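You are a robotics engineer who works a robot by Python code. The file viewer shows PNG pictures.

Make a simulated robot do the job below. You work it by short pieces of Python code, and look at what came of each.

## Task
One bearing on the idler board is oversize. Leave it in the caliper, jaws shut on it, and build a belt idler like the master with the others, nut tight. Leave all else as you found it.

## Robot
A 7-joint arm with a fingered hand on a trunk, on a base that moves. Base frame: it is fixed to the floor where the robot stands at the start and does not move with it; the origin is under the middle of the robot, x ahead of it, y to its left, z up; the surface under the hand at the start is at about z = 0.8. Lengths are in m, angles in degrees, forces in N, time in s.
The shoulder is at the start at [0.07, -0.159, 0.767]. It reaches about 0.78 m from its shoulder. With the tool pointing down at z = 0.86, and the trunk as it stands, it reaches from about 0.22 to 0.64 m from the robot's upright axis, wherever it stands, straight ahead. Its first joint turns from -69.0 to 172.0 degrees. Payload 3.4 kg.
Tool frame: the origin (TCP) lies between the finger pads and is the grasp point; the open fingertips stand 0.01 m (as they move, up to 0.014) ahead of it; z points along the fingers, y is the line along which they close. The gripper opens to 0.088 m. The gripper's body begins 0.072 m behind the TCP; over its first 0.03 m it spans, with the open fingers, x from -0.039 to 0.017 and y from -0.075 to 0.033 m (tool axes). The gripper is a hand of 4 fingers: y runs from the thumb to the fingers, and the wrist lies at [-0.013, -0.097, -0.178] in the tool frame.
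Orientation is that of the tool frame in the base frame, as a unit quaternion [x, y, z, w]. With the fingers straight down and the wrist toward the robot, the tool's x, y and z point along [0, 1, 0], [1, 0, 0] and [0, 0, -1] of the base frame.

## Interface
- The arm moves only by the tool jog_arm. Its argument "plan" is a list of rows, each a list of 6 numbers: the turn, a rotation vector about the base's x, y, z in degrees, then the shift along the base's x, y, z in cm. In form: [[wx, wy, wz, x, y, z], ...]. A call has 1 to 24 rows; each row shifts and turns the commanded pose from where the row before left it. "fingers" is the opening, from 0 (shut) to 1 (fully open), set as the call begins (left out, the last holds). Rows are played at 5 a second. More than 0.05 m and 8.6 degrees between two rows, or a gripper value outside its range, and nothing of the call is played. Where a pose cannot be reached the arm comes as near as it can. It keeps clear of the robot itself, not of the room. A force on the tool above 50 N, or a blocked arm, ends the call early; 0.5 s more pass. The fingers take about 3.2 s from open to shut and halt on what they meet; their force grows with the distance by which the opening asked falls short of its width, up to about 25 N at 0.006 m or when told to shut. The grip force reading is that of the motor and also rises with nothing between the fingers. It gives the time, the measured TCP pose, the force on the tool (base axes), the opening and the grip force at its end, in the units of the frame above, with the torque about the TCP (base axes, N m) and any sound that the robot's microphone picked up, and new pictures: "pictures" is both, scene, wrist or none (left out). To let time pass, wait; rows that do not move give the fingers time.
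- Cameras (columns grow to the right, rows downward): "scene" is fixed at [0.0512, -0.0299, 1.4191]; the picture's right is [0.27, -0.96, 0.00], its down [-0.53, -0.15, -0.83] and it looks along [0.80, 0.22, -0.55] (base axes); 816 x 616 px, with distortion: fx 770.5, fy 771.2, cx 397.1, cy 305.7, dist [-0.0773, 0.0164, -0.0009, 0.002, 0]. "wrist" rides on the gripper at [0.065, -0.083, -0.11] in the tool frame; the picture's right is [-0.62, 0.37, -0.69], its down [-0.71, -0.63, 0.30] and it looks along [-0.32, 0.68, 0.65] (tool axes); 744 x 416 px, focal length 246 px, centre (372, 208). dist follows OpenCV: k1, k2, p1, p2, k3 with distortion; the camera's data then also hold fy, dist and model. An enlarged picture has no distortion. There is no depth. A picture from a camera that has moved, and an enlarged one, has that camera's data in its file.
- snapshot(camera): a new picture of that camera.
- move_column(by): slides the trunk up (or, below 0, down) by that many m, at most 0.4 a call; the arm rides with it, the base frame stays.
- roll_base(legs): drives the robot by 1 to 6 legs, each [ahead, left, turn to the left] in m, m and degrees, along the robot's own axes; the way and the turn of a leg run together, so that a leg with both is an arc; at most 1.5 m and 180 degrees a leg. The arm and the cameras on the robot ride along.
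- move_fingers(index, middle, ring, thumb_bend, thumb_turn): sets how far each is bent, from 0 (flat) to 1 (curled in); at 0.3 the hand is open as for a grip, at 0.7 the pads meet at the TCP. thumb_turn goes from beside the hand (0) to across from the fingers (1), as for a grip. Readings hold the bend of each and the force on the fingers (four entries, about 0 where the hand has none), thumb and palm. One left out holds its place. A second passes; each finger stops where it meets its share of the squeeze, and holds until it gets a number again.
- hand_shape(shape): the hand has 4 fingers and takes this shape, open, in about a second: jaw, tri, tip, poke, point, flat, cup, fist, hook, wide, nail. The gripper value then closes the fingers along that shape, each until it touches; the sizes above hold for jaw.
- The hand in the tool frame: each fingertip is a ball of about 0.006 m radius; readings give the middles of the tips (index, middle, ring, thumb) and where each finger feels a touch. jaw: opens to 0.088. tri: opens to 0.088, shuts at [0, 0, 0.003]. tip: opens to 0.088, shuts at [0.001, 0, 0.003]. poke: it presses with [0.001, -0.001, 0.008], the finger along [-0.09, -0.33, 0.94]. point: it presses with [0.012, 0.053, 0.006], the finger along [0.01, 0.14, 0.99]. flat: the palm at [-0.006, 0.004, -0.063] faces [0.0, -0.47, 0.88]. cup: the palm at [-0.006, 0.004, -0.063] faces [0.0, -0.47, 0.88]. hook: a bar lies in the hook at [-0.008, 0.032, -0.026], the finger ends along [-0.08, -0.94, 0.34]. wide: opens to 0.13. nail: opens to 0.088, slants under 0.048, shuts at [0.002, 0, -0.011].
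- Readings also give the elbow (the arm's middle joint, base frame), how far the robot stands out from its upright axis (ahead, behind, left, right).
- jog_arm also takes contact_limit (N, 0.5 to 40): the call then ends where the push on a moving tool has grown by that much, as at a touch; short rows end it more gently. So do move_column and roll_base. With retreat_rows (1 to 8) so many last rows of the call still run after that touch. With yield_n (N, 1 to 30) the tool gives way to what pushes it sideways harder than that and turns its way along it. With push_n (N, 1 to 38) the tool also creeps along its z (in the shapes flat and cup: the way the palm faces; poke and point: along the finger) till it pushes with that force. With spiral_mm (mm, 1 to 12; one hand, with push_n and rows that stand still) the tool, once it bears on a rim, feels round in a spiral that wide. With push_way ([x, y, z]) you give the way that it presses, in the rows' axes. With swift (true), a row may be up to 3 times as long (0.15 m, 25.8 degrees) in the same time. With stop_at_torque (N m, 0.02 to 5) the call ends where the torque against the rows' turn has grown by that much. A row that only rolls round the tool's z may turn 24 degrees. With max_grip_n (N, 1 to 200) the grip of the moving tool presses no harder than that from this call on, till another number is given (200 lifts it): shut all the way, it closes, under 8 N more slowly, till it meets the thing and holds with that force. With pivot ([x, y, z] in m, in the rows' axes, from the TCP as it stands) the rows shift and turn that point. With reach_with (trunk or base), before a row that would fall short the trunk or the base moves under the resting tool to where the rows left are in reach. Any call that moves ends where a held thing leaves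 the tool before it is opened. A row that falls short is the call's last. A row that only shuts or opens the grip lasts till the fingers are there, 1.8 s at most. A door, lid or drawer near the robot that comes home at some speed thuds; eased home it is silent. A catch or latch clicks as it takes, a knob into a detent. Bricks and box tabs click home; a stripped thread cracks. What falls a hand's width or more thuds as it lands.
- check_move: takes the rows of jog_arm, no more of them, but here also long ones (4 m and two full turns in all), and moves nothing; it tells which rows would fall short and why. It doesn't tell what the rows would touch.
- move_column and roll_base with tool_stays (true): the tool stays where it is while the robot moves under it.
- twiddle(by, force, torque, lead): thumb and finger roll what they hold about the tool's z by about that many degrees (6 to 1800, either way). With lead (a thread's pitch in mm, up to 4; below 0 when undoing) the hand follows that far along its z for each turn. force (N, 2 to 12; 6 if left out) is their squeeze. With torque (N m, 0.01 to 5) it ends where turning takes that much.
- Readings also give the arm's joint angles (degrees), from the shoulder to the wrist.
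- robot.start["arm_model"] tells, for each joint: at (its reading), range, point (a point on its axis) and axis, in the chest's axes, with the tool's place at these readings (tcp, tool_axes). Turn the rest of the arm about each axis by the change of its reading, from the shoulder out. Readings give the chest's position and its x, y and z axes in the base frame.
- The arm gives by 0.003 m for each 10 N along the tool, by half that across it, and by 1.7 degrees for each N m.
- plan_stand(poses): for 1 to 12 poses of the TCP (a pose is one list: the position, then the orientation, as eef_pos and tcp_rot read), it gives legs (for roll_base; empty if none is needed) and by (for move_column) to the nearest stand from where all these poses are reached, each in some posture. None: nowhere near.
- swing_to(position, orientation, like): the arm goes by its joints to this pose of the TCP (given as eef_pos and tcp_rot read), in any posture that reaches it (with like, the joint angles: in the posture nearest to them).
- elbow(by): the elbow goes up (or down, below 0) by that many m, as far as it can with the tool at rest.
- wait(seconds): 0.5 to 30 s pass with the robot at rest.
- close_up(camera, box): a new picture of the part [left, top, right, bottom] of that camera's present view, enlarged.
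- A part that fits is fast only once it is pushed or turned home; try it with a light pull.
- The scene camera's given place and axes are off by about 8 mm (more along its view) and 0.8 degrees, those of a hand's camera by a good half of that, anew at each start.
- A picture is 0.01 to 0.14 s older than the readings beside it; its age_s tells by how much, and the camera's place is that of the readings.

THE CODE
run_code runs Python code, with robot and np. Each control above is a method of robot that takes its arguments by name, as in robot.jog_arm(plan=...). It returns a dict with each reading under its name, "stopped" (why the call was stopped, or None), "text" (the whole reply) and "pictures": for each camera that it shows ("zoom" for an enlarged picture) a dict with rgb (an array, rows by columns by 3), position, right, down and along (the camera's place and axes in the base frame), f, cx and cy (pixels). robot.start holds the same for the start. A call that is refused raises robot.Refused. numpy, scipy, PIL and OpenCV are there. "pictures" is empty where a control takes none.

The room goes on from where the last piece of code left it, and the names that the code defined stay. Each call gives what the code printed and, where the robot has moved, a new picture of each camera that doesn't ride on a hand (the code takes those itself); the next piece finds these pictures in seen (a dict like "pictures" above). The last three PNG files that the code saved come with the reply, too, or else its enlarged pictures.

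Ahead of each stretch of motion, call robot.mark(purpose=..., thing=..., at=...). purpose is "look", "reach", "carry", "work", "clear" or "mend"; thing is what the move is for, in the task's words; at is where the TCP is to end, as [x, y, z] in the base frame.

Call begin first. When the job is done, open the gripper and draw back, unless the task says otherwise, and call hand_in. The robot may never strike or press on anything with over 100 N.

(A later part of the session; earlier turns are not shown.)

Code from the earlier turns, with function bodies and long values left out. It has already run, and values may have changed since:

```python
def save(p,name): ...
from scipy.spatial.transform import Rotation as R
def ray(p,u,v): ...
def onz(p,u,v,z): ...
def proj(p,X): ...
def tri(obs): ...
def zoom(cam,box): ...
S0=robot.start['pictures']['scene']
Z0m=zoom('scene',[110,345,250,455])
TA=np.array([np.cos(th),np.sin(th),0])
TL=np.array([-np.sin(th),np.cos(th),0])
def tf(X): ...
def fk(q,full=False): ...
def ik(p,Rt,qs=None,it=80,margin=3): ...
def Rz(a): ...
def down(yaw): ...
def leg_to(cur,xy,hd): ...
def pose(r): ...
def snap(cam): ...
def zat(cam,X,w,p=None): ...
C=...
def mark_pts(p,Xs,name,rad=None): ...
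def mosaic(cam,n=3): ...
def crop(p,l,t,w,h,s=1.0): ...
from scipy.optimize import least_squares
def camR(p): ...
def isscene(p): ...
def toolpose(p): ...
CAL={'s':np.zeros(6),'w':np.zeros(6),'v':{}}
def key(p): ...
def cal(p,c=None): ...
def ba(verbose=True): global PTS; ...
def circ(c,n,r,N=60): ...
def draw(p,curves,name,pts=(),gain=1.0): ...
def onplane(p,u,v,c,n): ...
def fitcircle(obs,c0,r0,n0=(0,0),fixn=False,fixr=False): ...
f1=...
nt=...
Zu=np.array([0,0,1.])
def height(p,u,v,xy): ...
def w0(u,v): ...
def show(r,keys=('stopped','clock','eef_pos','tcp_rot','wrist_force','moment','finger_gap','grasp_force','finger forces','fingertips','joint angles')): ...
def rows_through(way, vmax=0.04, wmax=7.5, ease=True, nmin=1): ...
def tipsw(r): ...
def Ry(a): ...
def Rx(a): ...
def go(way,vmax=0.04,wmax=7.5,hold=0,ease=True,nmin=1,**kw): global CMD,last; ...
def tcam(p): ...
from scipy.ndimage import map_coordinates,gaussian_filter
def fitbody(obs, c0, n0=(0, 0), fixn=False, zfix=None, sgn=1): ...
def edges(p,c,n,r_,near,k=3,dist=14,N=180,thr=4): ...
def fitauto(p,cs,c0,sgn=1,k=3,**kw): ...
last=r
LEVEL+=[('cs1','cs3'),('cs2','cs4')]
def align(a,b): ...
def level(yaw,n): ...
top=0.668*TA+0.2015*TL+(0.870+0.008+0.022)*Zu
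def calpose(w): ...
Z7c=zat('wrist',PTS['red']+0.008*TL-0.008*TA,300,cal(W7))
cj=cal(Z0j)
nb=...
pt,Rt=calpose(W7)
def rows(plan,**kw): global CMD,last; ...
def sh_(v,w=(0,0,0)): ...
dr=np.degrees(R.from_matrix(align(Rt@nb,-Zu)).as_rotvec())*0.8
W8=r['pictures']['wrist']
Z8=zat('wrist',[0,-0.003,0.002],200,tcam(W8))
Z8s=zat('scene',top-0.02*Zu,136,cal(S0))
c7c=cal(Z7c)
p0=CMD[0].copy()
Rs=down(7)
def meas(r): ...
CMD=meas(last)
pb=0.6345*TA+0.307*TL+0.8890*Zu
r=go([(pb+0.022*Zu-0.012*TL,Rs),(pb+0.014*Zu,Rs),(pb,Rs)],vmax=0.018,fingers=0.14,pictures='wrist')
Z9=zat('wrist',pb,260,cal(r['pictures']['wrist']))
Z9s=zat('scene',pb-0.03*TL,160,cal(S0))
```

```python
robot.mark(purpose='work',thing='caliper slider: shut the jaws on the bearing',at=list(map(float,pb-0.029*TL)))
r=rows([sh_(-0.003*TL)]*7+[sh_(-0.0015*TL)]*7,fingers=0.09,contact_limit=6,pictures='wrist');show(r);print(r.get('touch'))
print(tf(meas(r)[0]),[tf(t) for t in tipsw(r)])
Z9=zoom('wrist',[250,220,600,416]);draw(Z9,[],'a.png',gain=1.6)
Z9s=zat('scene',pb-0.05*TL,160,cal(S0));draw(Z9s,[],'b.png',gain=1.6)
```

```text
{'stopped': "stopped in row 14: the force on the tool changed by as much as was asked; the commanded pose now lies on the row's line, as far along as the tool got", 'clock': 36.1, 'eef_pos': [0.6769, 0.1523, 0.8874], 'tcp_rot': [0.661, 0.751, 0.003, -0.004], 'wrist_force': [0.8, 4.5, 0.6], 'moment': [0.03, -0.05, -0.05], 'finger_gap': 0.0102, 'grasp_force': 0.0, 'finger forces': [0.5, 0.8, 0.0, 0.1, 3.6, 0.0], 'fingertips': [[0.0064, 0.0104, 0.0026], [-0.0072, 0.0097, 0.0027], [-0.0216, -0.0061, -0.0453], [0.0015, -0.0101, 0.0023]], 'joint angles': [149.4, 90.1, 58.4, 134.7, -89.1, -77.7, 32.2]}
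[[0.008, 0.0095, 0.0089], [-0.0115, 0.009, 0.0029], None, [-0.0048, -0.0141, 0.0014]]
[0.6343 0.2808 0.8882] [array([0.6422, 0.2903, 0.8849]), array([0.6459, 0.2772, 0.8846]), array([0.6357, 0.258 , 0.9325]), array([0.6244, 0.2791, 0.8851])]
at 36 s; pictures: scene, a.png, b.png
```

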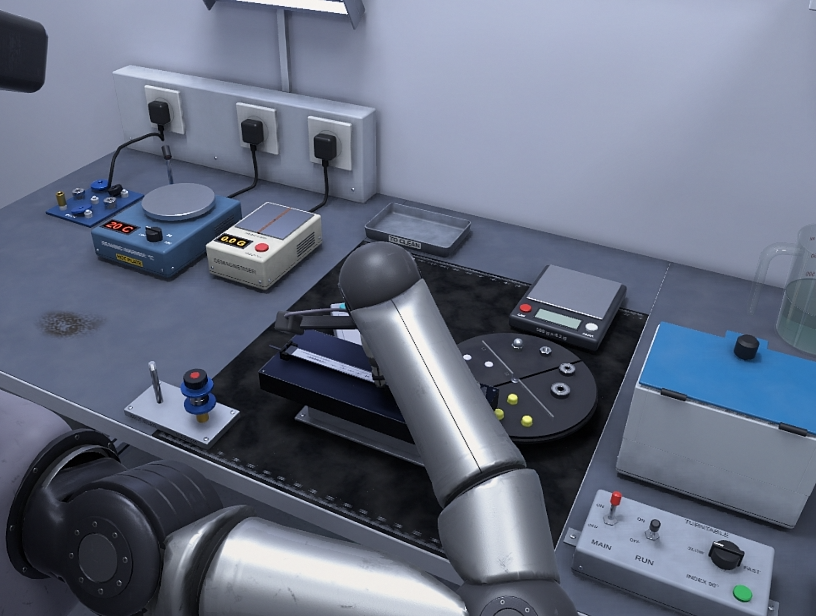

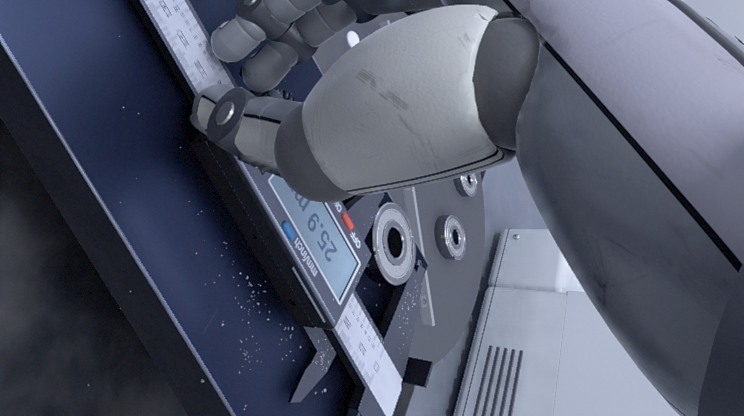

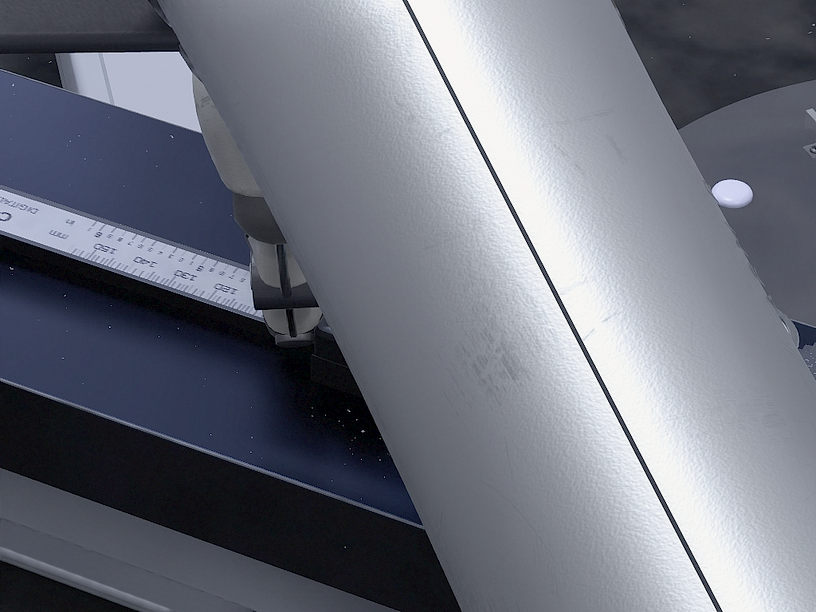

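```python
CMD=meas(last);p0=CMD[0].copy()
pe=p0+0.05*TL+0.07*TA+0.07*Zu
robot.mark(purpose='clear',thing='caliper slider',at=list(map(float,pe)))
r=go([(p0+0.009*TL+0.002*Zu,CMD[1]),(p0+0.018*TL+0.025*Zu,CMD[1]),(pe,down(-8))],vmax=0.025);show(r)
robot.mark(purpose='reach',thing='spacer on the idler board',at=[1.045,0.843,0.833])
tg=0.245*TA+1.04*TL
leg=leg_to(r['robot x, y, heading'],tg,3.0);print(leg)
r=robot.roll_base(legs=[leg]);last=r;show(r);print(r['robot x, y, heading'],tf(np.r_[r['robot x, y, heading'][:2],0]),r['stands out'])
W10=snap('wrist');CMD=((pose(r)[0]+toolpose(W10)[0])/2,pose(r)[1]);print(CMD[0])
Zc=zoom('scene',[370,345,506,447]);draw(Zc,[],'a.png',gain=1.5)
Z10=zat('wrist',PTS['b2'],200,cal(W10))
draw(Z10,[circ(PTS['b1'],Zu,.011),circ(PTS['b3'],Zu,.011),circ(PTS['spacer'],Zu,.007),circ(*f1[:3]),circ(*nt[:3])],'b.png')
```

```text
{'stopped': None, 'clock': 38.0, 'eef_pos': [0.755, 0.1867, 0.9577], 'tcp_rot': [0.755, 0.656, -0.005, -0.002], 'wrist_force': [0.0, 0.7, -0.5], 'moment': [-0.01, 0.0, 0.0], 'finger_gap': 0.0077, 'grasp_force': 0.1, 'finger forces': [0.0, 0.0, 0.0, 0.0, 0.1, 0.0], 'fingertips': [[0.0064, 0.0104, 0.0026], [-0.0072, 0.0097, 0.0027], [-0.0216, -0.0061, -0.0453], [-0.0004, -0.0102, 0.0033]], 'joint angles': [148.7, 60.1, 59.9, 116.3, -85.1, -76.2, 52.8]}
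[0.1010765632780449, 0.5636133841602256, 10.6]
{'stopped': None, 'clock': 41.4, 'eef_pos': [0.9108, 0.8397, 0.9584], 'tcp_rot': [0.687, 0.727, -0.004, 0.0], 'wrist_force': [0.5, -1.0, -0.7], 'moment': [0.01, 0.02, 0.0], 'finger_gap': 0.0077, 'grasp_force': 0.1, 'finger forces': [0.0, 0.1, 0.0, 0.0, 0.0, 0.0], 'fingertips': [[0.0064, 0.0104, 0.0026], [-0.0072, 0.0097, 0.0027], [-0.0216, -0.0061, -0.0453], [-0.0004, -0.0102, 0.0033]], 'joint angles': [148.7, 60.2, 59.9, 116.2, -85.1, -76.2, 52.7]}
[0.4393, 0.984, 3.6] [0.2398 1.0506 0.    ] [0.504, 0.249, 0.254, 0.464]
[0.9108 0.8401 0.9586]
at 41 s; pictures: scene, a.png, b.png
```

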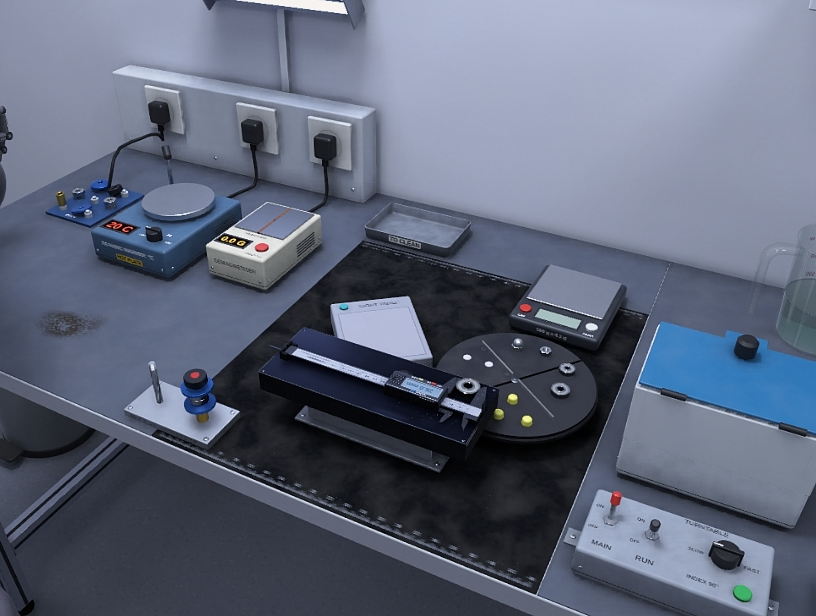

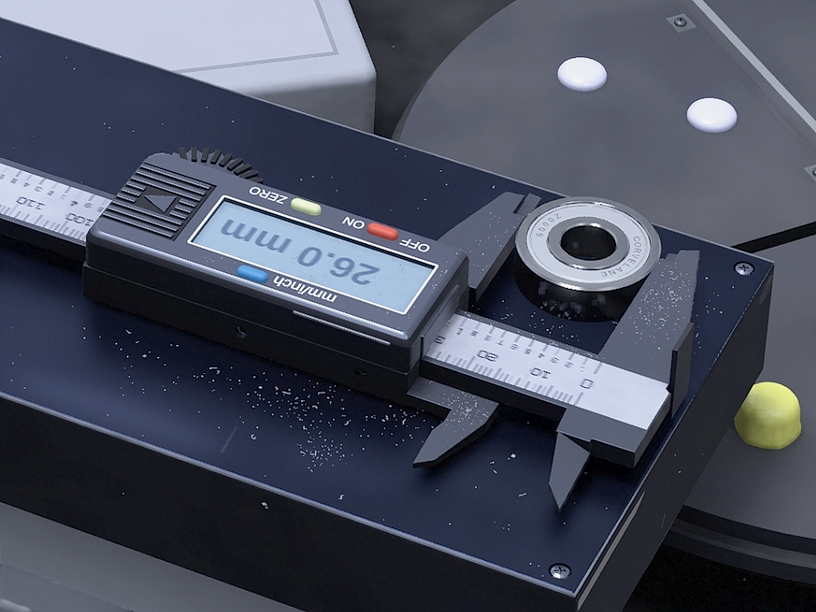

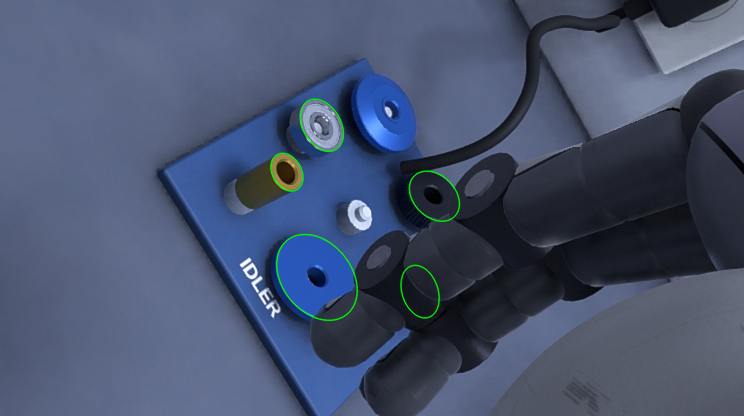

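```python
for k,(u,v) in dict(spacer=(287,172),b1=(321,125),fl1=(317,276),fl2=(391,108),nut=(434,195),FL=(158,173)).items(): C[k].append((Z10,u,v))
C['pegb']=[(Z10,365,212)]
ba()
for k in list(C)[:12]: print(k,PTS[k])
Rg=down(0);tgt=PTS['spacer']-0.006*Zu-Rg@np.array([0,0.0008,0.003])
robot.mark(purpose='reach',thing='spacer',at=list(map(float,tgt)))
def smooth(way,slow_end=0.03,slow_start=0.0,vmax=0.045,wmax=8.0,vslow=0.012,acc=0.012):
    # rows along a polyline with a gentle start and end
    full=[CMD]+way
    seg=[max(np.linalg.norm(b[0]-a[0]),np.degrees(R.from_matrix(b[1]@a[1].T).magnitude())/wmax*vmax,1e-6) for a,b in zip(full,full[1:])]
    S=np.r_[0,np.cumsum(seg)];tot=S[-1];s=np.linspace(0,tot,2000)
    v=np.minimum(vmax,np.minimum(np.sqrt(vslow**2+2*acc*np.maximum(s-slow_start,0)),np.sqrt(vslow**2+2*acc*np.maximum(tot-s-slow_end,0))))
    t=np.r_[0,np.cumsum(np.diff(s)/v[1:])];n=int(np.ceil(t[-1]));ss=np.interp(np.linspace(0,t[-1],n+1)[1:],t,s)
    out=[];pp,Rp=full[0]
    for x in ss:
        i=max(0,min(np.searchsorted(S,x-1e-9)-1,len(seg)-1));u=(x-S[i])/seg[i];a,b=full[i],full[i+1]
        p=a[0]+u*(b[0]-a[0]);Rm=R.from_rotvec(u*R.from_matrix(b[1]@a[1].T).as_rotvec()).as_matrix()@a[1]
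        out.append([float(x) for x in np.r_[np.degrees(R.from_matrix(Rm@Rp.T).as_rotvec()),(p-pp)*100]]);pp,Rp=p,Rm
    return out
plan=smooth([(tgt+[-0.02,0,0.045],Rg),(tgt+[0,0,0.02],Rg),(tgt,Rg)],slow_end=0.015)
print(len(plan),robot.check_move(plan=plan)['text'])
r=rows(plan,fingers=0.26,pictures='wrist');show(r);print(tgt,meas(r)[0],tipsw(r)-PTS['spacer'])
Wn=r['pictures']['wrist'];Zn=zat('wrist',[0,0,0.005],160,tcam(Wn));draw(Zn,[circ(PTS['spacer'],Zu,.007)],'a.png',gain=1.3)
Zs=zat('scene',PTS['spacer']+[0,0,.01],136,cal(S0));draw(Zs,[],'b.png',gain=1.3)
```

```text
scene [ 5.5875 -3.1892  8.277 ] [-0.709   0.1915 -0.3502] 
wrist [ 0.8913 -3.428   3.799 ] [-0.2432 -0.1045  0.2171] sd [0.4887 0.5344 0.5795] [0.1403 0.1366 0.0829]
[ 0.4511 -0.0599  1.1165] [-0.2139  0.0598 -0.1153] [-0.0187  0.0366 -0.0005]
[0.598  0.1023 1.0156] [ 0.3233 -0.3233 -0.1358] [ 0.0076 -0.0162 -0.0163]
[0.6788 0.2546 1.0777] [-0.2086  0.2866  0.2513] [ 0.006   0.0025 -0.0104]
[0.8248 0.9011 1.0691] [ 0.263  -0.151   0.0541] [-0.0049 -0.0212 -0.0166]
[0.8851 0.8549 1.1159] [-0.0311 -0.0414  0.1923] [-0.0053 -0.0086  0.0023]
[0.9687 0.8003 0.993 ] [-0.2099  0.1963 -0.2323] [0.0117 0.0276 0.0332]
rms 0.513136085318699 [('d3', array([-0.9,  2.1])), ('m20', array([ 2.8, -0.9]))]
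FL [1.0284 0.8696 0.8044]
FR [1.0066 0.7635 0.8041]
BR [1.1343 0.7359 0.8048]
spacer [1.0447 0.8433 0.8362]
b1 [1.0893 0.8414 0.8211]
b2 [1.0807 0.8032 0.822 ]
b3 [1.073 0.765 0.821]
pegf [1.0322 0.783  0.8175]
pegn [1.1183 0.7656 0.8175]
fl2 [1.1305 0.8227 0.8209]
fl1 [1.0421 0.8028 0.8154]
nut [1.1161 0.7839 0.8218]
8 every row is in reach
fingertips at the last pose, as now bent (base frame): [[1.053, 0.851, 0.83], [1.053, 0.837, 0.83], [1.037, 0.823, 0.879], [1.032, 0.843, 0.83]]
{'stopped': None, 'clock': 43.5, 'eef_pos': [1.0437, 0.8435, 0.8317], 'tcp_rot': [0.706, 0.708, 0.001, -0.002], 'wrist_force': [-1.2, 0.8, -0.6], 'moment': [-0.02, -0.01, -0.01], 'finger_gap': 0.0212, 'grasp_force': 0.0, 'finger forces': [0.0, 0.0, 0.0, 0.0, 0.0, 0.0], 'fingertips': [[0.0069, 0.0172, 0.0025], [-0.0065, 0.017, 0.0031], [-0.0216, -0.0061, -0.0453], [-0.0003, -0.0182, 0.003]], 'joint angles': [125.7, 45.5, 52.5, 94.7, -96.4, -53.5, 54.9]}
[1.0439 0.8433 0.8332] [1.0436 0.8439 0.8323] [[ 0.0162  0.0071 -0.007 ]
 [ 0.016  -0.0063 -0.0076]
 [-0.007  -0.0217  0.0408]
 [-0.0192 -0.0002 -0.0074]]
at 43 s; pictures: scene, a.png, b.png
```

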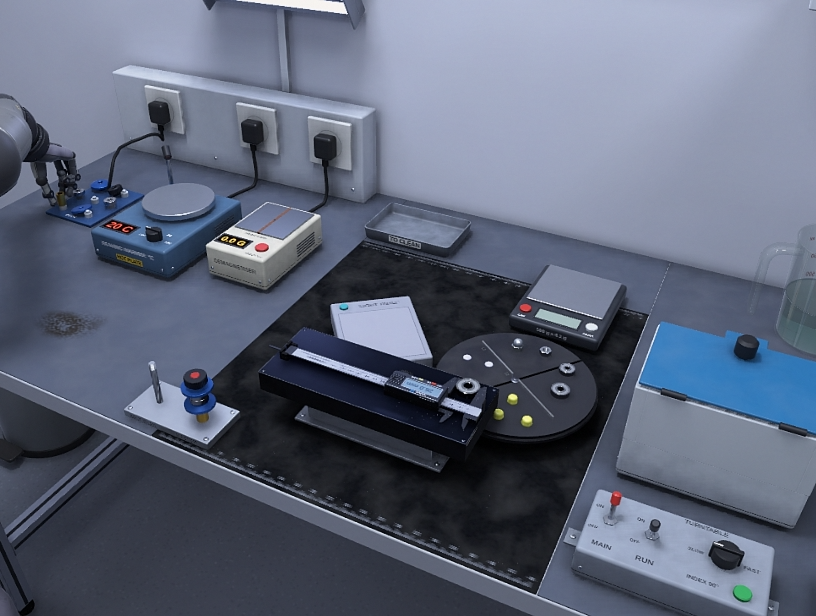

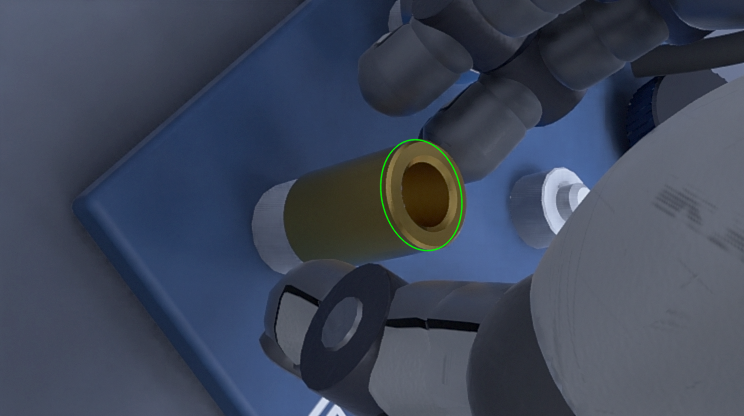

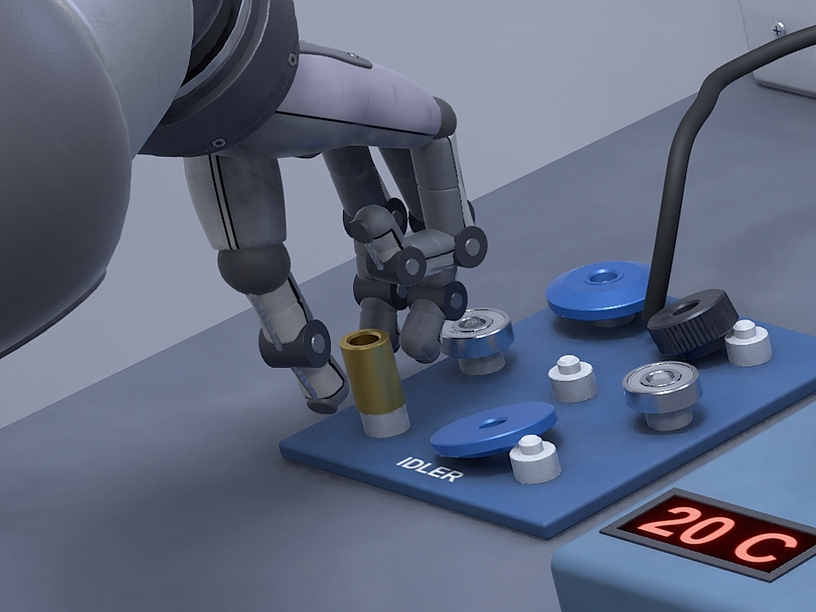

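```python
r=rows([[0]*6],fingers=0,max_grip_n=8,pictures='wrist');show(r);print(r.get('touch'),r['elbow'])
Wn=r['pictures']['wrist'];Zn=zat('wrist',[0,0,0.005],124,tcam(Wn));draw(Zn,[],'a.png',gain=1.3)
cm=cal(Z0m)
ZT=0.7995
b=onz(cm,566,578,ZT);zp=height(cm,562,548,b)[0];sh=onz(cm,299.5,312,zp);zt=height(cm,254,99,sh)[0];ST=np.r_[sh[:2],zt];print(ST,zp)
Rsft=down(-30)
p0=CMD[0].copy();hov=ST+[0.003,0.003,0.019+0.018]
way=[(p0+[0,0,0.015],CMD[1]),(p0+[-0.025,-0.02,0.055],down(-2)),(p0+[-0.09,-0.08,0.09],down(-7)),(hov+[0.06,0.06,0.025],down(-27)),(hov,Rsft)]
plan=smooth(way,slow_end=0.0,slow_start=0.008);print(len(plan),robot.check_move(plan=plan)['text'])
```

```text
{'stopped': None, 'clock': 45.2, 'eef_pos': [1.0437, 0.8434, 0.8317], 'tcp_rot': [0.706, 0.708, 0.001, -0.002], 'wrist_force': [-0.1, 0.6, -0.8], 'moment': [-0.02, 0.02, 0.04], 'finger_gap': 0.0071, 'grasp_force': 5.9, 'finger forces': [2.4, 4.2, 0.0, 0.0, 5.7, 0.1], 'fingertips': [[0.0077, 0.0088, 0.0035], [-0.0067, 0.0117, 0.0027], [-0.0214, -0.0058, -0.0512], [0.0005, -0.0091, 0.0032]], 'joint angles': [125.7, 45.5, 52.5, 94.7, -96.4, -53.5, 55.0]}
[[0.0041, 0.0062, 0.003], [-0.0047, 0.0065, 0.0026], None, [0.0002, -0.0054, 0.003]] [0.7144, 0.654, 1.0573]
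[0.6451 0.4204 0.8665] 0.8078523827584595
17 every row is in reach
fingertips at the last pose, as now bent (base frame): [[0.659, 0.426, 0.9], [0.654, 0.412, 0.9], [0.632, 0.409, 0.954], [0.64, 0.429, 0.9]]
at 45 s; pictures: scene, a.png
```

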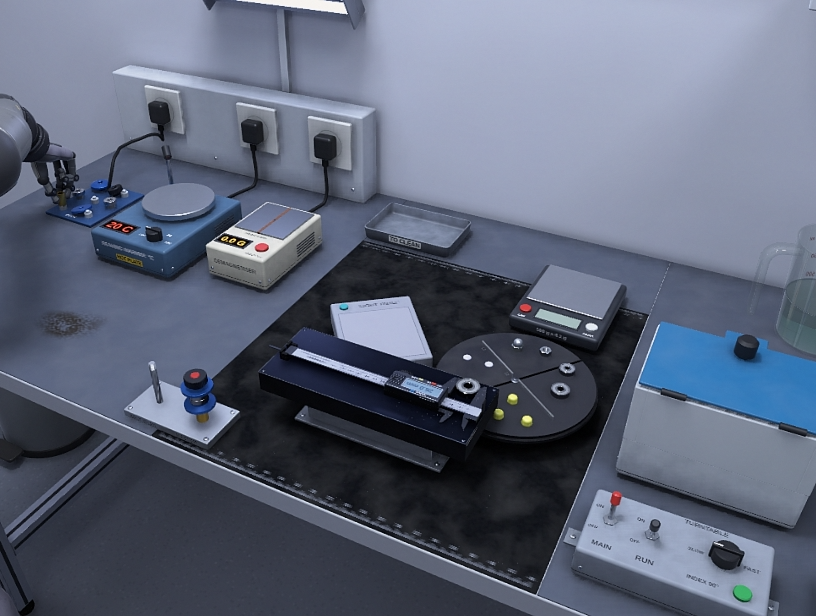

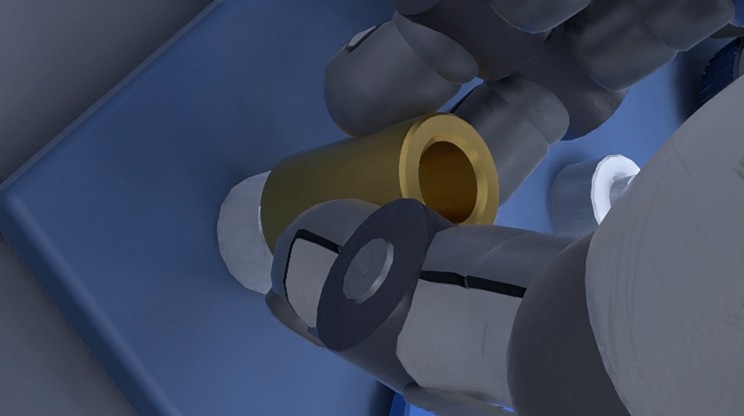

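```python
robot.mark(purpose='carry',thing='spacer onto the idler shaft',at=[float(ST[0]),float(ST[1]),0.827])
r=rows(plan,pictures='wrist');show(r);print(r.get('touch'),r['elbow']);print(CMD[0],meas(r)[0])
W11=r['pictures']['wrist'];R11=r
Z11=zat('wrist',[0,0,0.02],124,tcam(W11));draw(Z11,[],'a.png',gain=1.3)
Z11w=zoom('wrist',[140,200,526,416]);draw(Z11w,[],'b.png',gain=1.2)
Z11s=zat('scene',ST+[0,0,.005],136,cal(S0));draw(Z11s,[],'c.png',gain=1.3)
```

```text
{'stopped': None, 'clock': 49.2, 'eef_pos': [0.6468, 0.424, 0.9026], 'tcp_rot': [0.866, 0.5, 0.001, -0.001], 'wrist_force': [-1.0, -0.2, -1.0], 'moment': [-0.03, 0.0, -0.01], 'finger_gap': 0.0073, 'grasp_force': 8.1, 'finger forces': [3.2, 5.7, 0.0, 0.0, 7.8, 0.0], 'fingertips': [[0.0077, 0.0088, 0.0035], [-0.0075, 0.0109, 0.0032], [-0.0209, -0.003, -0.055], [0.0003, -0.0091, 0.0019]], 'joint angles': [117.3, 131.0, 111.0, 105.6, -100.0, -97.3, 0.6]}
[[0.0047, 0.0061, 0.0032], [-0.0051, 0.0079, 0.0031], None, [-0.0008, -0.0046, 0.0027]] [0.3853, 0.5929, 0.8826]
[0.6481 0.4234 0.9035] [0.6474 0.4236 0.9032]
at 49 s; pictures: scene, a.png, b.png, c.png
```

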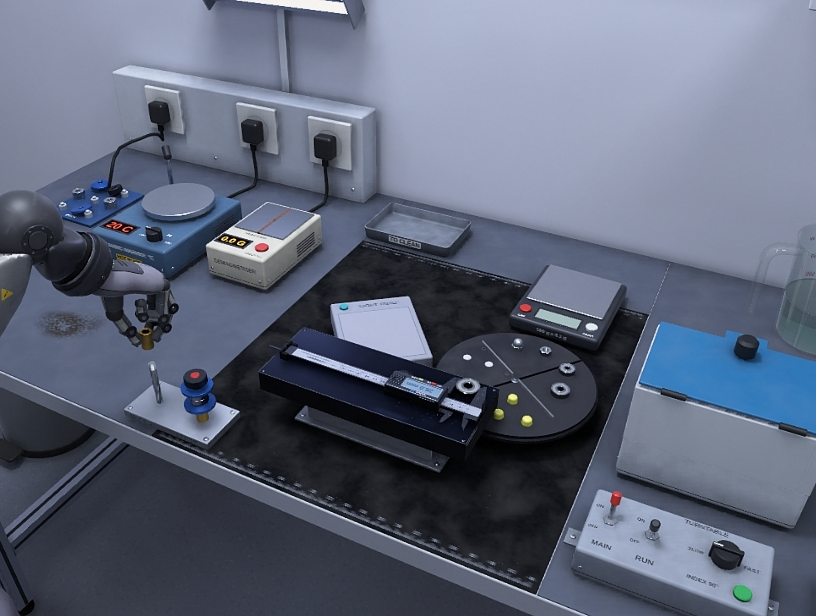

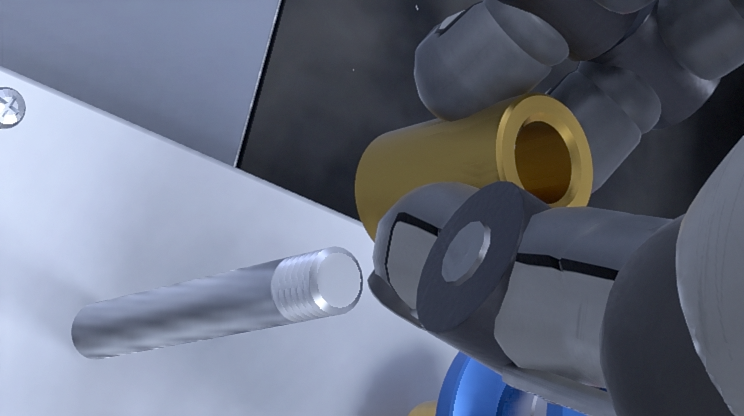

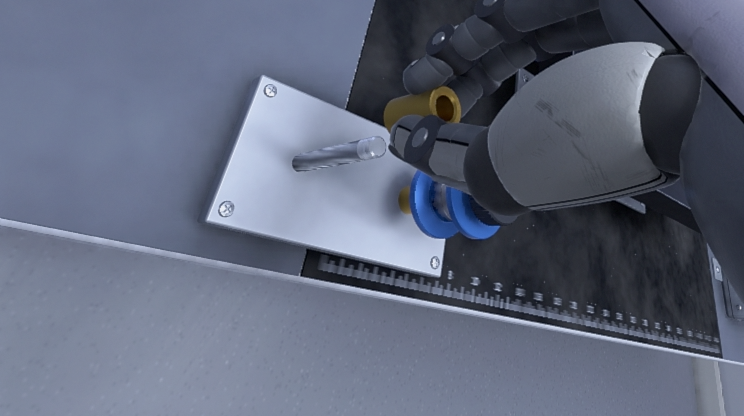

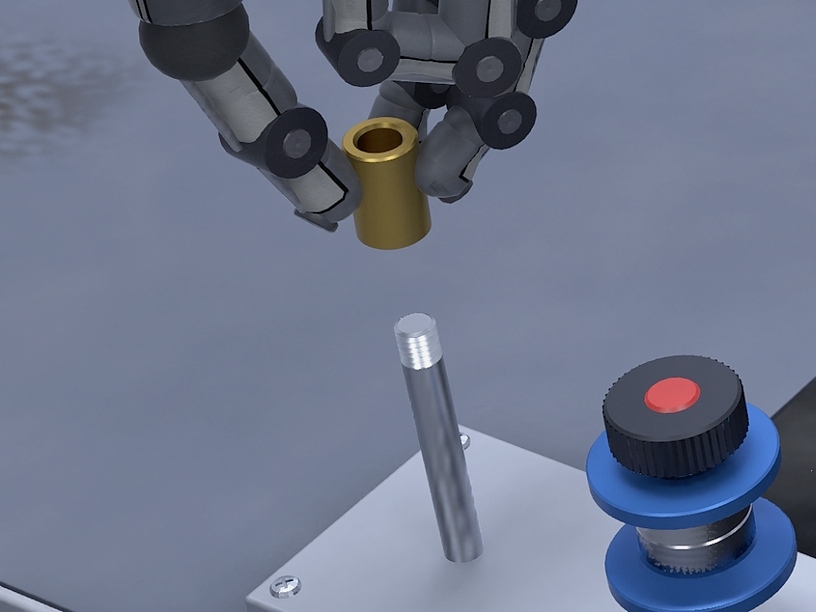

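```python
C['st']=[(Z11,339,279),(Z11s,415,323),(Z0m,254,99)];C['ps1']=[(Z11w,226,208),(Z0m,132,346)];C['ps2']=[(Z11w,434,262),(Z0m,555,516)];LEVEL.append(('ps1','ps2'))
ba();print(PTS['st'],PTS['ps1'],PTS['ps2'])
def snapedge(p,uv,nrm,k=3):
    im=p.setdefault('_g',gaussian_filter(np.asarray(p['rgb']).astype(float),(0.8,0.8,0)));s=np.arange(-k,k+.01,.2);m=np.array(nrm,float);m/=np.linalg.norm(m);t=np.array([-m[1],m[0]]);g=0
    for a in (-1.5,0,1.5):
        def smp(o):
            Q=np.array(uv)+a*t+np.outer(s+o,m)-.5;return np.stack([map_coordinates(im[...,ch],[Q[:,1],Q[:,0]],order=1,mode='nearest') for ch in range(3)],1)
        g=g+smp(.6)-smp(-.6)
    g=np.linalg.norm(g,axis=1)*np.exp(-(s/(1.2*k))**2);j=g.argmax()
    return np.array(uv)+s[j]*m if 0<j<len(s)-1 else np.array(uv,float)
def fit2(obs,c0,n0=(0,0),fixn=None,refine=True,free=None):
    # obs: (cam,[(h,r,pts)]); h = depth below the top along the axis; h None = side silhouette. world frame, n up
    def res(x,obs,nrm=False):
        n=np.array([x[3],x[4],1.]);n/=np.linalg.norm(n);out=[];N=[]
        for p,cs in obs:
            for h,r_,uv in cs:
                if free and r_ in free: r_=r_+x[5+free.index(r_)]
                if h is None:
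                    o=np.array(p['position']);w=x[:3]-o;w-=n*(w@n);D=np.linalg.norm(w);w/=D;e=np.cross(n,w);sn=r_/D;Ls=[]
                    for sg in (1,-1):
                        b=x[:3]+r_*(sg*e*np.sqrt(1-sn*sn)-w*sn);Ls.append(proj(p,[b,b-0.02*n]))
                    for q in np.array(uv,float):
                        best=None
                        for L in Ls:
                            t=L[1]-L[0];t/=np.linalg.norm(t);d=q-L[0];v=d[0]*t[1]-d[1]*t[0]
                            if best is None or abs(v)<abs(best[0]): best=(v,t)
                        out.append(best[0]);N.append([best[1][1],-best[1][0]])
                else:
                    P=proj(p,circ(x[:3]-h*n,n,r_,1440))
                    for q in np.array(uv,float):
                        i=np.argmin(((P-q)**2).sum(1));t=P[(i+1)%1440]-P[i-1];t/=np.linalg.norm(t);d=q-P[i];out.append(d[0]*t[1]-d[1]*t[0]);N.append([t[1],-t[0]])
        if fixn: out+=list((x[3:5]-n0)*fixn)
        return N if nrm else np.array(out)
    nf=len(free or []);xs=[1e-3]*3+[.05]*2+[1e-3]*nf
    s=least_squares(res,np.r_[c0,n0,np.zeros(nf)],x_scale=xs,loss='soft_l1',args=(obs,))
    if refine:
        N=iter(res(s.x,obs,True));obs=[(p,[(h,r_,[snapedge(p,q,next(N)) for q in uv]) for h,r_,uv in cs]) for p,cs in obs]
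        s=least_squares(res,s.x,x_scale=xs,loss='soft_l1',args=(obs,))
    x=s.x;n=np.array([x[3],x[4],1.]);n/=np.linalg.norm(n)
    print('fit',np.round(x[:3]*1e3,2),n,'tilt',round(np.degrees(np.arccos(n[2])),2),'rms',round(float(np.sqrt(np.mean(s.fun**2))),2),'max',round(float(np.abs(s.fun).max()),1),x[5:]*1e3)
    return x[:3],n
cw,cs_=cal(Z11),cal(Z11s)
shaft=fit2([(cw,[(None,.004,[(120,297),(200,277),(260,263),(130,353),(200,340),(260,329)]),(0,.0032,[(319,275),(335,252),(360,282),(344,307)])]),(cs_,[(None,.004,[(406,380),(421,450),(437,520),(446,380),(461,450),(476,520)]),(0,.0032,[(398,324),(432,321),(415,314),(415,333)])])],PTS['st'],free=[.0032])
sp=fit2([(cw,[(.0006,.007,[(496,150),(503,118),(535,95),(570,111),(592,165),(589,200)]),(.0214,.007,[(355,190),(360,160),(375,139),(362,220)]),(None,.007,[(400,129),(430,121)]),(.0008,.00425,[(516,150),(538,121),(570,170),(550,204)])]),
 (cs_,[(.0006,.007,[(342,143),(355,125),(385,117),(410,124),(418,138),(380,164)]),(.0214,.007,[(360,241),(390,249),(420,241),(430,229)]),(None,.007,[(354,220),(429,212)])])],meas(R11)[0]+[0,0,.004],free=[.00425])
print('bottom-shaft',(sp[0]-.022*sp[1]-shaft[0])*1e3)
cur=[circ(sp[0]-h*sp[1],sp[1],.007) for h in (.0006,.0214)]+[circ(shaft[0]-h*shaft[1],shaft[1],.004) for h in (.0008,.0586)]
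draw(cw,cur,'a.png');draw(cs_,cur,'b.png')
```

```text
scene [ 6.4278 -2.4797  9.9182] [-0.6543  0.1437 -0.3773] 
wrist [ 0.8638 -3.2742  3.6308] [-0.2078 -0.0821  0.1955] sd [0.4809 0.5203 0.5801] [0.1362 0.1329 0.0813]
[ 0.4511 -0.0599  1.1165] [-0.027   0.1268 -0.0704] [-0.0089  0.0206 -0.0017]
[0.598  0.1023 1.0156] [ 0.4346 -0.4088 -0.0378] [ 0.0061 -0.0255 -0.0079]
[0.6085 0.5211 1.0138] [-0.4545  0.396  -0.0643] [ 0.0154  0.0266 -0.0042]
[0.6788 0.2546 1.0777] [-0.2325  0.0886  0.2232] [-0.0056  0.0049 -0.0153]
[0.8248 0.9011 1.0691] [ 0.2673 -0.2187  0.0657] [-0.01   -0.0222 -0.0215]
[0.8851 0.8549 1.1159] [ 0.059  -0.1413  0.111 ] [-0.0036 -0.0144 -0.0022]
[0.9687 0.8003 0.993 ] [-0.1386  0.1881 -0.204 ] [0.0097 0.0226 0.0351]
rms 0.5089232386548527 [('d3', array([-0.9,  2. ])), ('m20', array([ 2.8, -0.9]))]
[0.6425 0.4172 0.8695] [0.6227 0.4456 0.8114] [0.6017 0.3361 0.8112]
fit [642.38 417.13 869.59] [ 0.0037 -0.0084  1.    ] tilt 0.53 rms 0.96 max 1.8 [-0.1037]
fit [648.77 420.75 908.91] [ 0.0055 -0.0615  0.9981] tilt 3.54 rms 0.91 max 3.2 [-0.1299]
bottom-shaft [ 6.2677  4.9711 17.3579]
at 49 s; pictures: a.png, b.png
```

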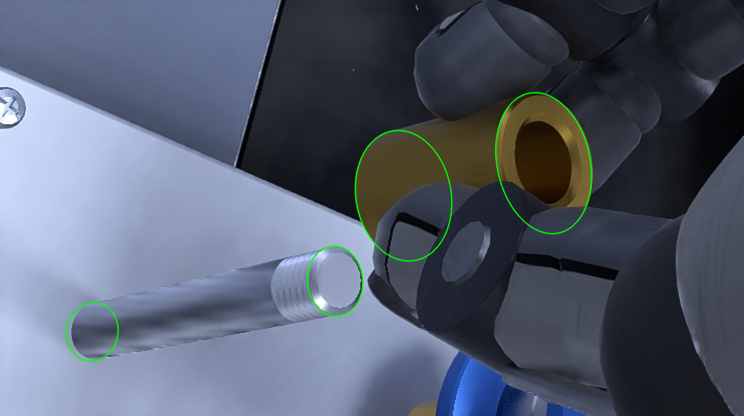

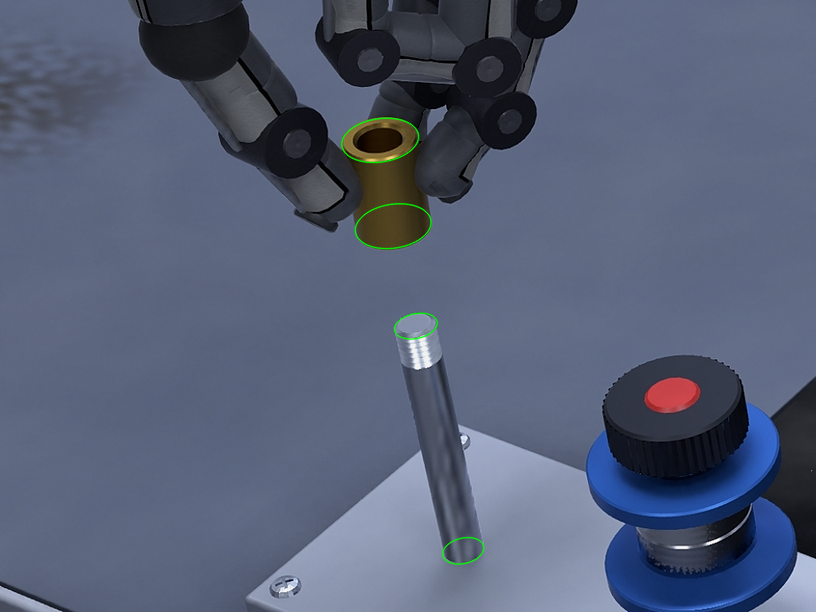

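```python
def correct(part,L,target,nt_=Zu,tcp=None):
    # pose change that stands the part upright with its bottom centre at target
    c,n=part;Rc=align(n,nt_);b=c-L*n;tcp=CMD[0] if tcp is None else tcp
    d=target+Rc@(tcp-b)-tcp
    return (CMD[0]+d,Rc@CMD[1])
SN=(shaft[1]+Zu)/np.linalg.norm(shaft[1]+Zu)
g=correct(sp,.022,shaft[0]+0.003*Zu,SN)
r=go([g],vmax=0.006,pictures='wrist');show(r);print(CMD[0],meas(r)[0],r['elbow'])
W12=r['pictures']['wrist']
Z12=zat('wrist',[0,0,0.02],124,tcam(W12));Z12s=zat('scene',ST+[0,0,.005],136,cal(S0))
draw(Z12,[],'a.png',gain=1.2);draw(Z12s,[],'b.png',gain=1.2)
print(Z11['cx'],Z11['cy'],Z12['cx'],Z12['cy'],Z11s['cx'],Z11s['cy'],Z12s['cx'],Z12s['cy'])
```

```text
{'stopped': None, 'clock': 50.4, 'eef_pos': [0.6411, 0.42, 0.8883], 'tcp_rot': [0.866, 0.5, -0.011, 0.025], 'wrist_force': [0.6, -0.3, -0.1], 'moment': [-0.02, 0.01, 0.02], 'finger_gap': 0.0073, 'grasp_force': 8.3, 'finger forces': [3.1, 5.8, 0.0, 0.1, 7.8, 0.1], 'fingertips': [[0.0077, 0.0088, 0.0035], [-0.0075, 0.0109, 0.0032], [-0.0209, -0.003, -0.055], [0.0003, -0.0091, 0.0019]], 'joint angles': [118.3, 134.7, 108.6, 108.9, -102.1, -93.7, -1.3]}
[0.6417 0.4194 0.8891] [0.6411 0.4201 0.889 ] [0.3725, 0.6021, 0.8726]
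550.3 -124.8 550.3 -124.8 1856.3 -12.1 1862.2 -12.1
at 50 s; pictures: scene, a.png, b.png
```

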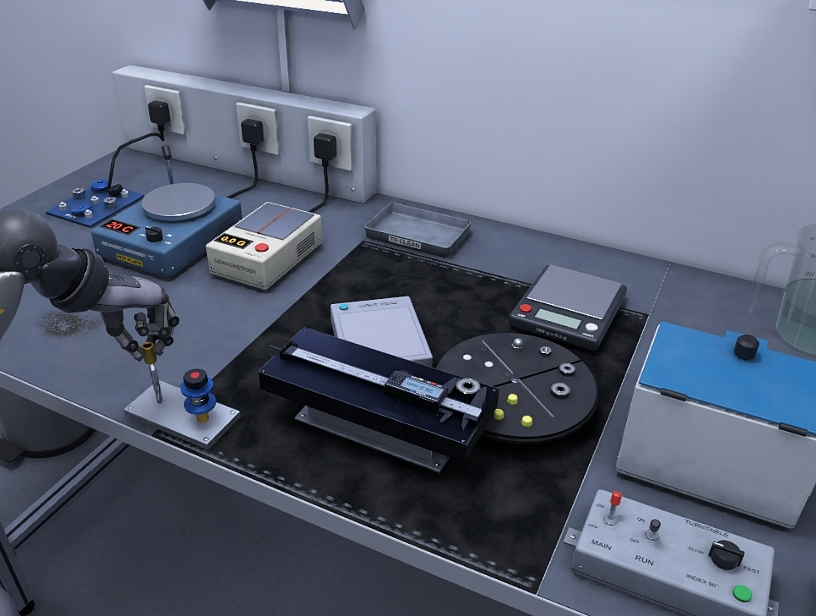

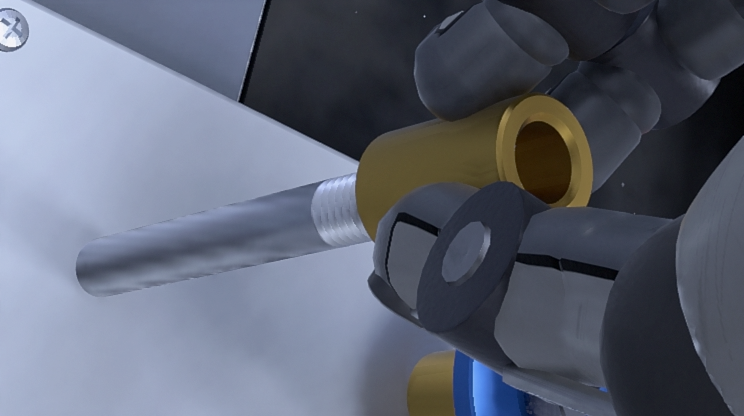

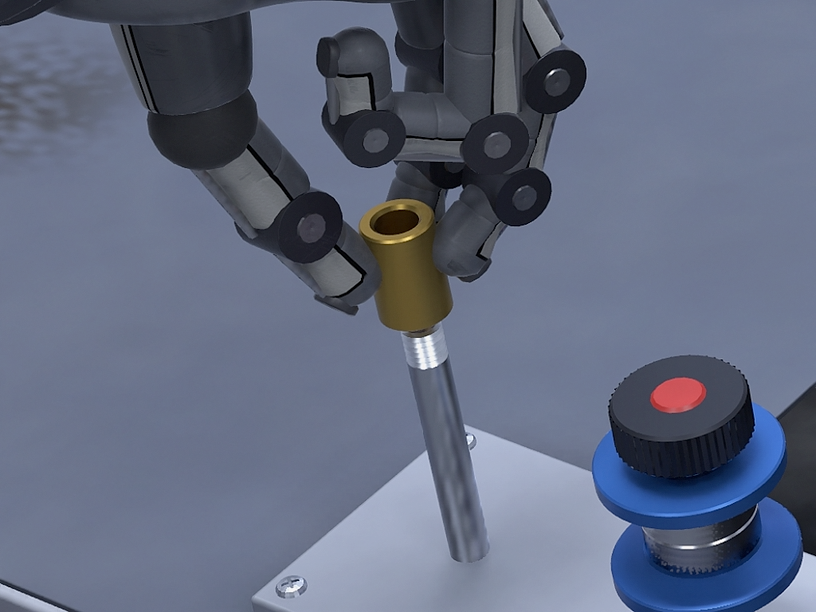

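```python
SHF=shaft
def silh(p,c,n,r_):
    o=np.array(p['position']);w=c-o;w=w-n*(w@n);D=np.linalg.norm(w);w/=D;e=np.cross(n,w);sn=r_/D
    return [c+r_*(sg*e*np.sqrt(1-sn*sn)-w*sn) for sg in (1,-1)]
def lock(p,sil,pts=(),circs=(),rad=.004):
    # refine a wrist view's pose against the known shaft (silhouette), known points and circles about the shaft
    CAL['v'].pop(key(p),None);p0=cal(p);c,n=SHF
    def cam(e):
        q=dict(p0);Rc=R.from_rotvec(e[3:]).as_matrix()@camR(p0);q.update(position=p0['position']+e[:3],right=Rc[:,0],down=Rc[:,1],along=Rc[:,2]);return q
    def res(e,sil,nrm=False):
        q=cam(e);Ls=[proj(q,[b,b-.03*n]) for b in silh(q,c,n,rad)];out=[];N=[]
        for uv in sil:
            vs=[]
            for L in Ls:
                t=L[1]-L[0];t/=np.linalg.norm(t);d=np.array(uv)-L[0];vs.append((d[0]*t[1]-d[1]*t[0],t))
            v,t=min(vs,key=lambda a:abs(a[0]));out.append(v);N.append([t[1],-t[0]])
        for X,u,v in pts: out+=list((proj(q,X)[0]-[u,v])/1.5)
        for h,r_,uvs in circs:
            P=proj(q,circ(c-h*n,n,r_,720))
            for uv in np.array(uvs,float):
                i=np.argmin(((P-uv)**2).sum(1));t=P[(i+1)%720]-P[i-1];t/=np.linalg.norm(t);d=uv-P[i];out.append((d[0]*t[1]-d[1]*t[0])/2)
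        return N if nrm else np.r_[out,e[:3]/.001,e[3:]/np.radians(.15)]
    s=least_squares(res,np.zeros(6),x_scale=1e-3,args=(sil,))
    sil=[snapedge(p0,uv,m) for uv,m in zip(sil,res(s.x,sil,True))]
    s=least_squares(res,s.x,x_scale=1e-3,args=(sil,),loss='soft_l1');CAL['v'][key(p)]=s.x
    print('lock',s.x[:3]*1e3,np.degrees(s.x[3:]),'res',np.round(s.fun[:-6],1))
SCR=onz(cal(Z11),6,106,PTS['ps1'][2])
lock(Z12,[(120,232),(200,212),(300,187),(130,292),(200,277),(300,254)],pts=[(SCR,10,29)],circs=[(.0586,.004,[(76,263)])])
cw,cs_=cal(Z12),cal(Z12s)
sp=fit2([(cw,[(.0006,.007,[(496,150),(503,118),(535,95),(570,111),(592,165),(589,200)]),(.0214,.007,[(355,190),(360,160),(375,139),(362,220)]),(None,.007,[(400,129),(430,121)]),(.0008,.00413,[(516,150),(538,121),(570,170),(550,204)])]),
 (cs_,[(.0006,.007,[(358,226),(372,207),(402,199),(427,205),(435,218),(398,246)]),(.0214,.007,[(383,324),(412,331),(442,321),(453,306)]),(None,.007,[(376,305),(451,292)])])],shaft[0]+.025*Zu)
print('bottom-shaft',(sp[0]-.022*sp[1]-shaft[0])*1e3)
```

```text
lock [-0.071   0.6755  0.2162] [ 0.0323 -0.0161 -0.0343] res [ 0.6  0.1  1.  -0.7 -0.4 -0.8  0.8 -0.2  1.3]
fit [642.41 417.64 894.59] [-0.0016 -0.0055  1.    ] tilt 0.33 rms 0.92 max 2.9 []
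bottom-shaft [0.0612 0.6355 2.9961]
at 50 s; pictures: none, as the robot has not moved
```

```python
r=rows([sh_([0,-0.0006,-0.001])]+[sh_(-0.0015*Zu)]*4+[sh_(-0.0045*Zu)]*11+[sh_(-0.0015*Zu)]*5,contact_limit=4,pictures='wrist');show(r);print(meas(r)[0],r['elbow'])
Za=zat('wrist',[0,0,0.0],180,tcam(r['pictures']['wrist']));Zb=zat('scene',ST+[0,0,-.02],136,cal(S0))
draw(Za,[],'a.png',gain=1.2);draw(Zb,[],'b.png',gain=1.2)
```

```text
{'stopped': None, 'clock': 54.9, 'eef_pos': [0.6418, 0.4192, 0.8267], 'tcp_rot': [0.866, 0.5, -0.012, 0.026], 'wrist_force': [0.6, -0.6, 3.4], 'moment': [0.03, 0.01, 0.0], 'finger_gap': 0.0062, 'grasp_force': 7.7, 'finger forces': [3.6, 6.1, 0.1, 0.1, 7.8, 0.0], 'fingertips': [[0.0077, 0.0088, 0.0035], [-0.0075, 0.0109, 0.0032], [-0.0209, -0.003, -0.055], [0.0003, -0.0094, 0.0036]], 'joint angles': [121.6, 142.0, 98.1, 112.4, -105.7, -85.3, -3.5]}
[0.6418 0.419  0.8269] [0.3581, 0.6246, 0.8426]
at 55 s; pictures: scene, a.png, b.png
```

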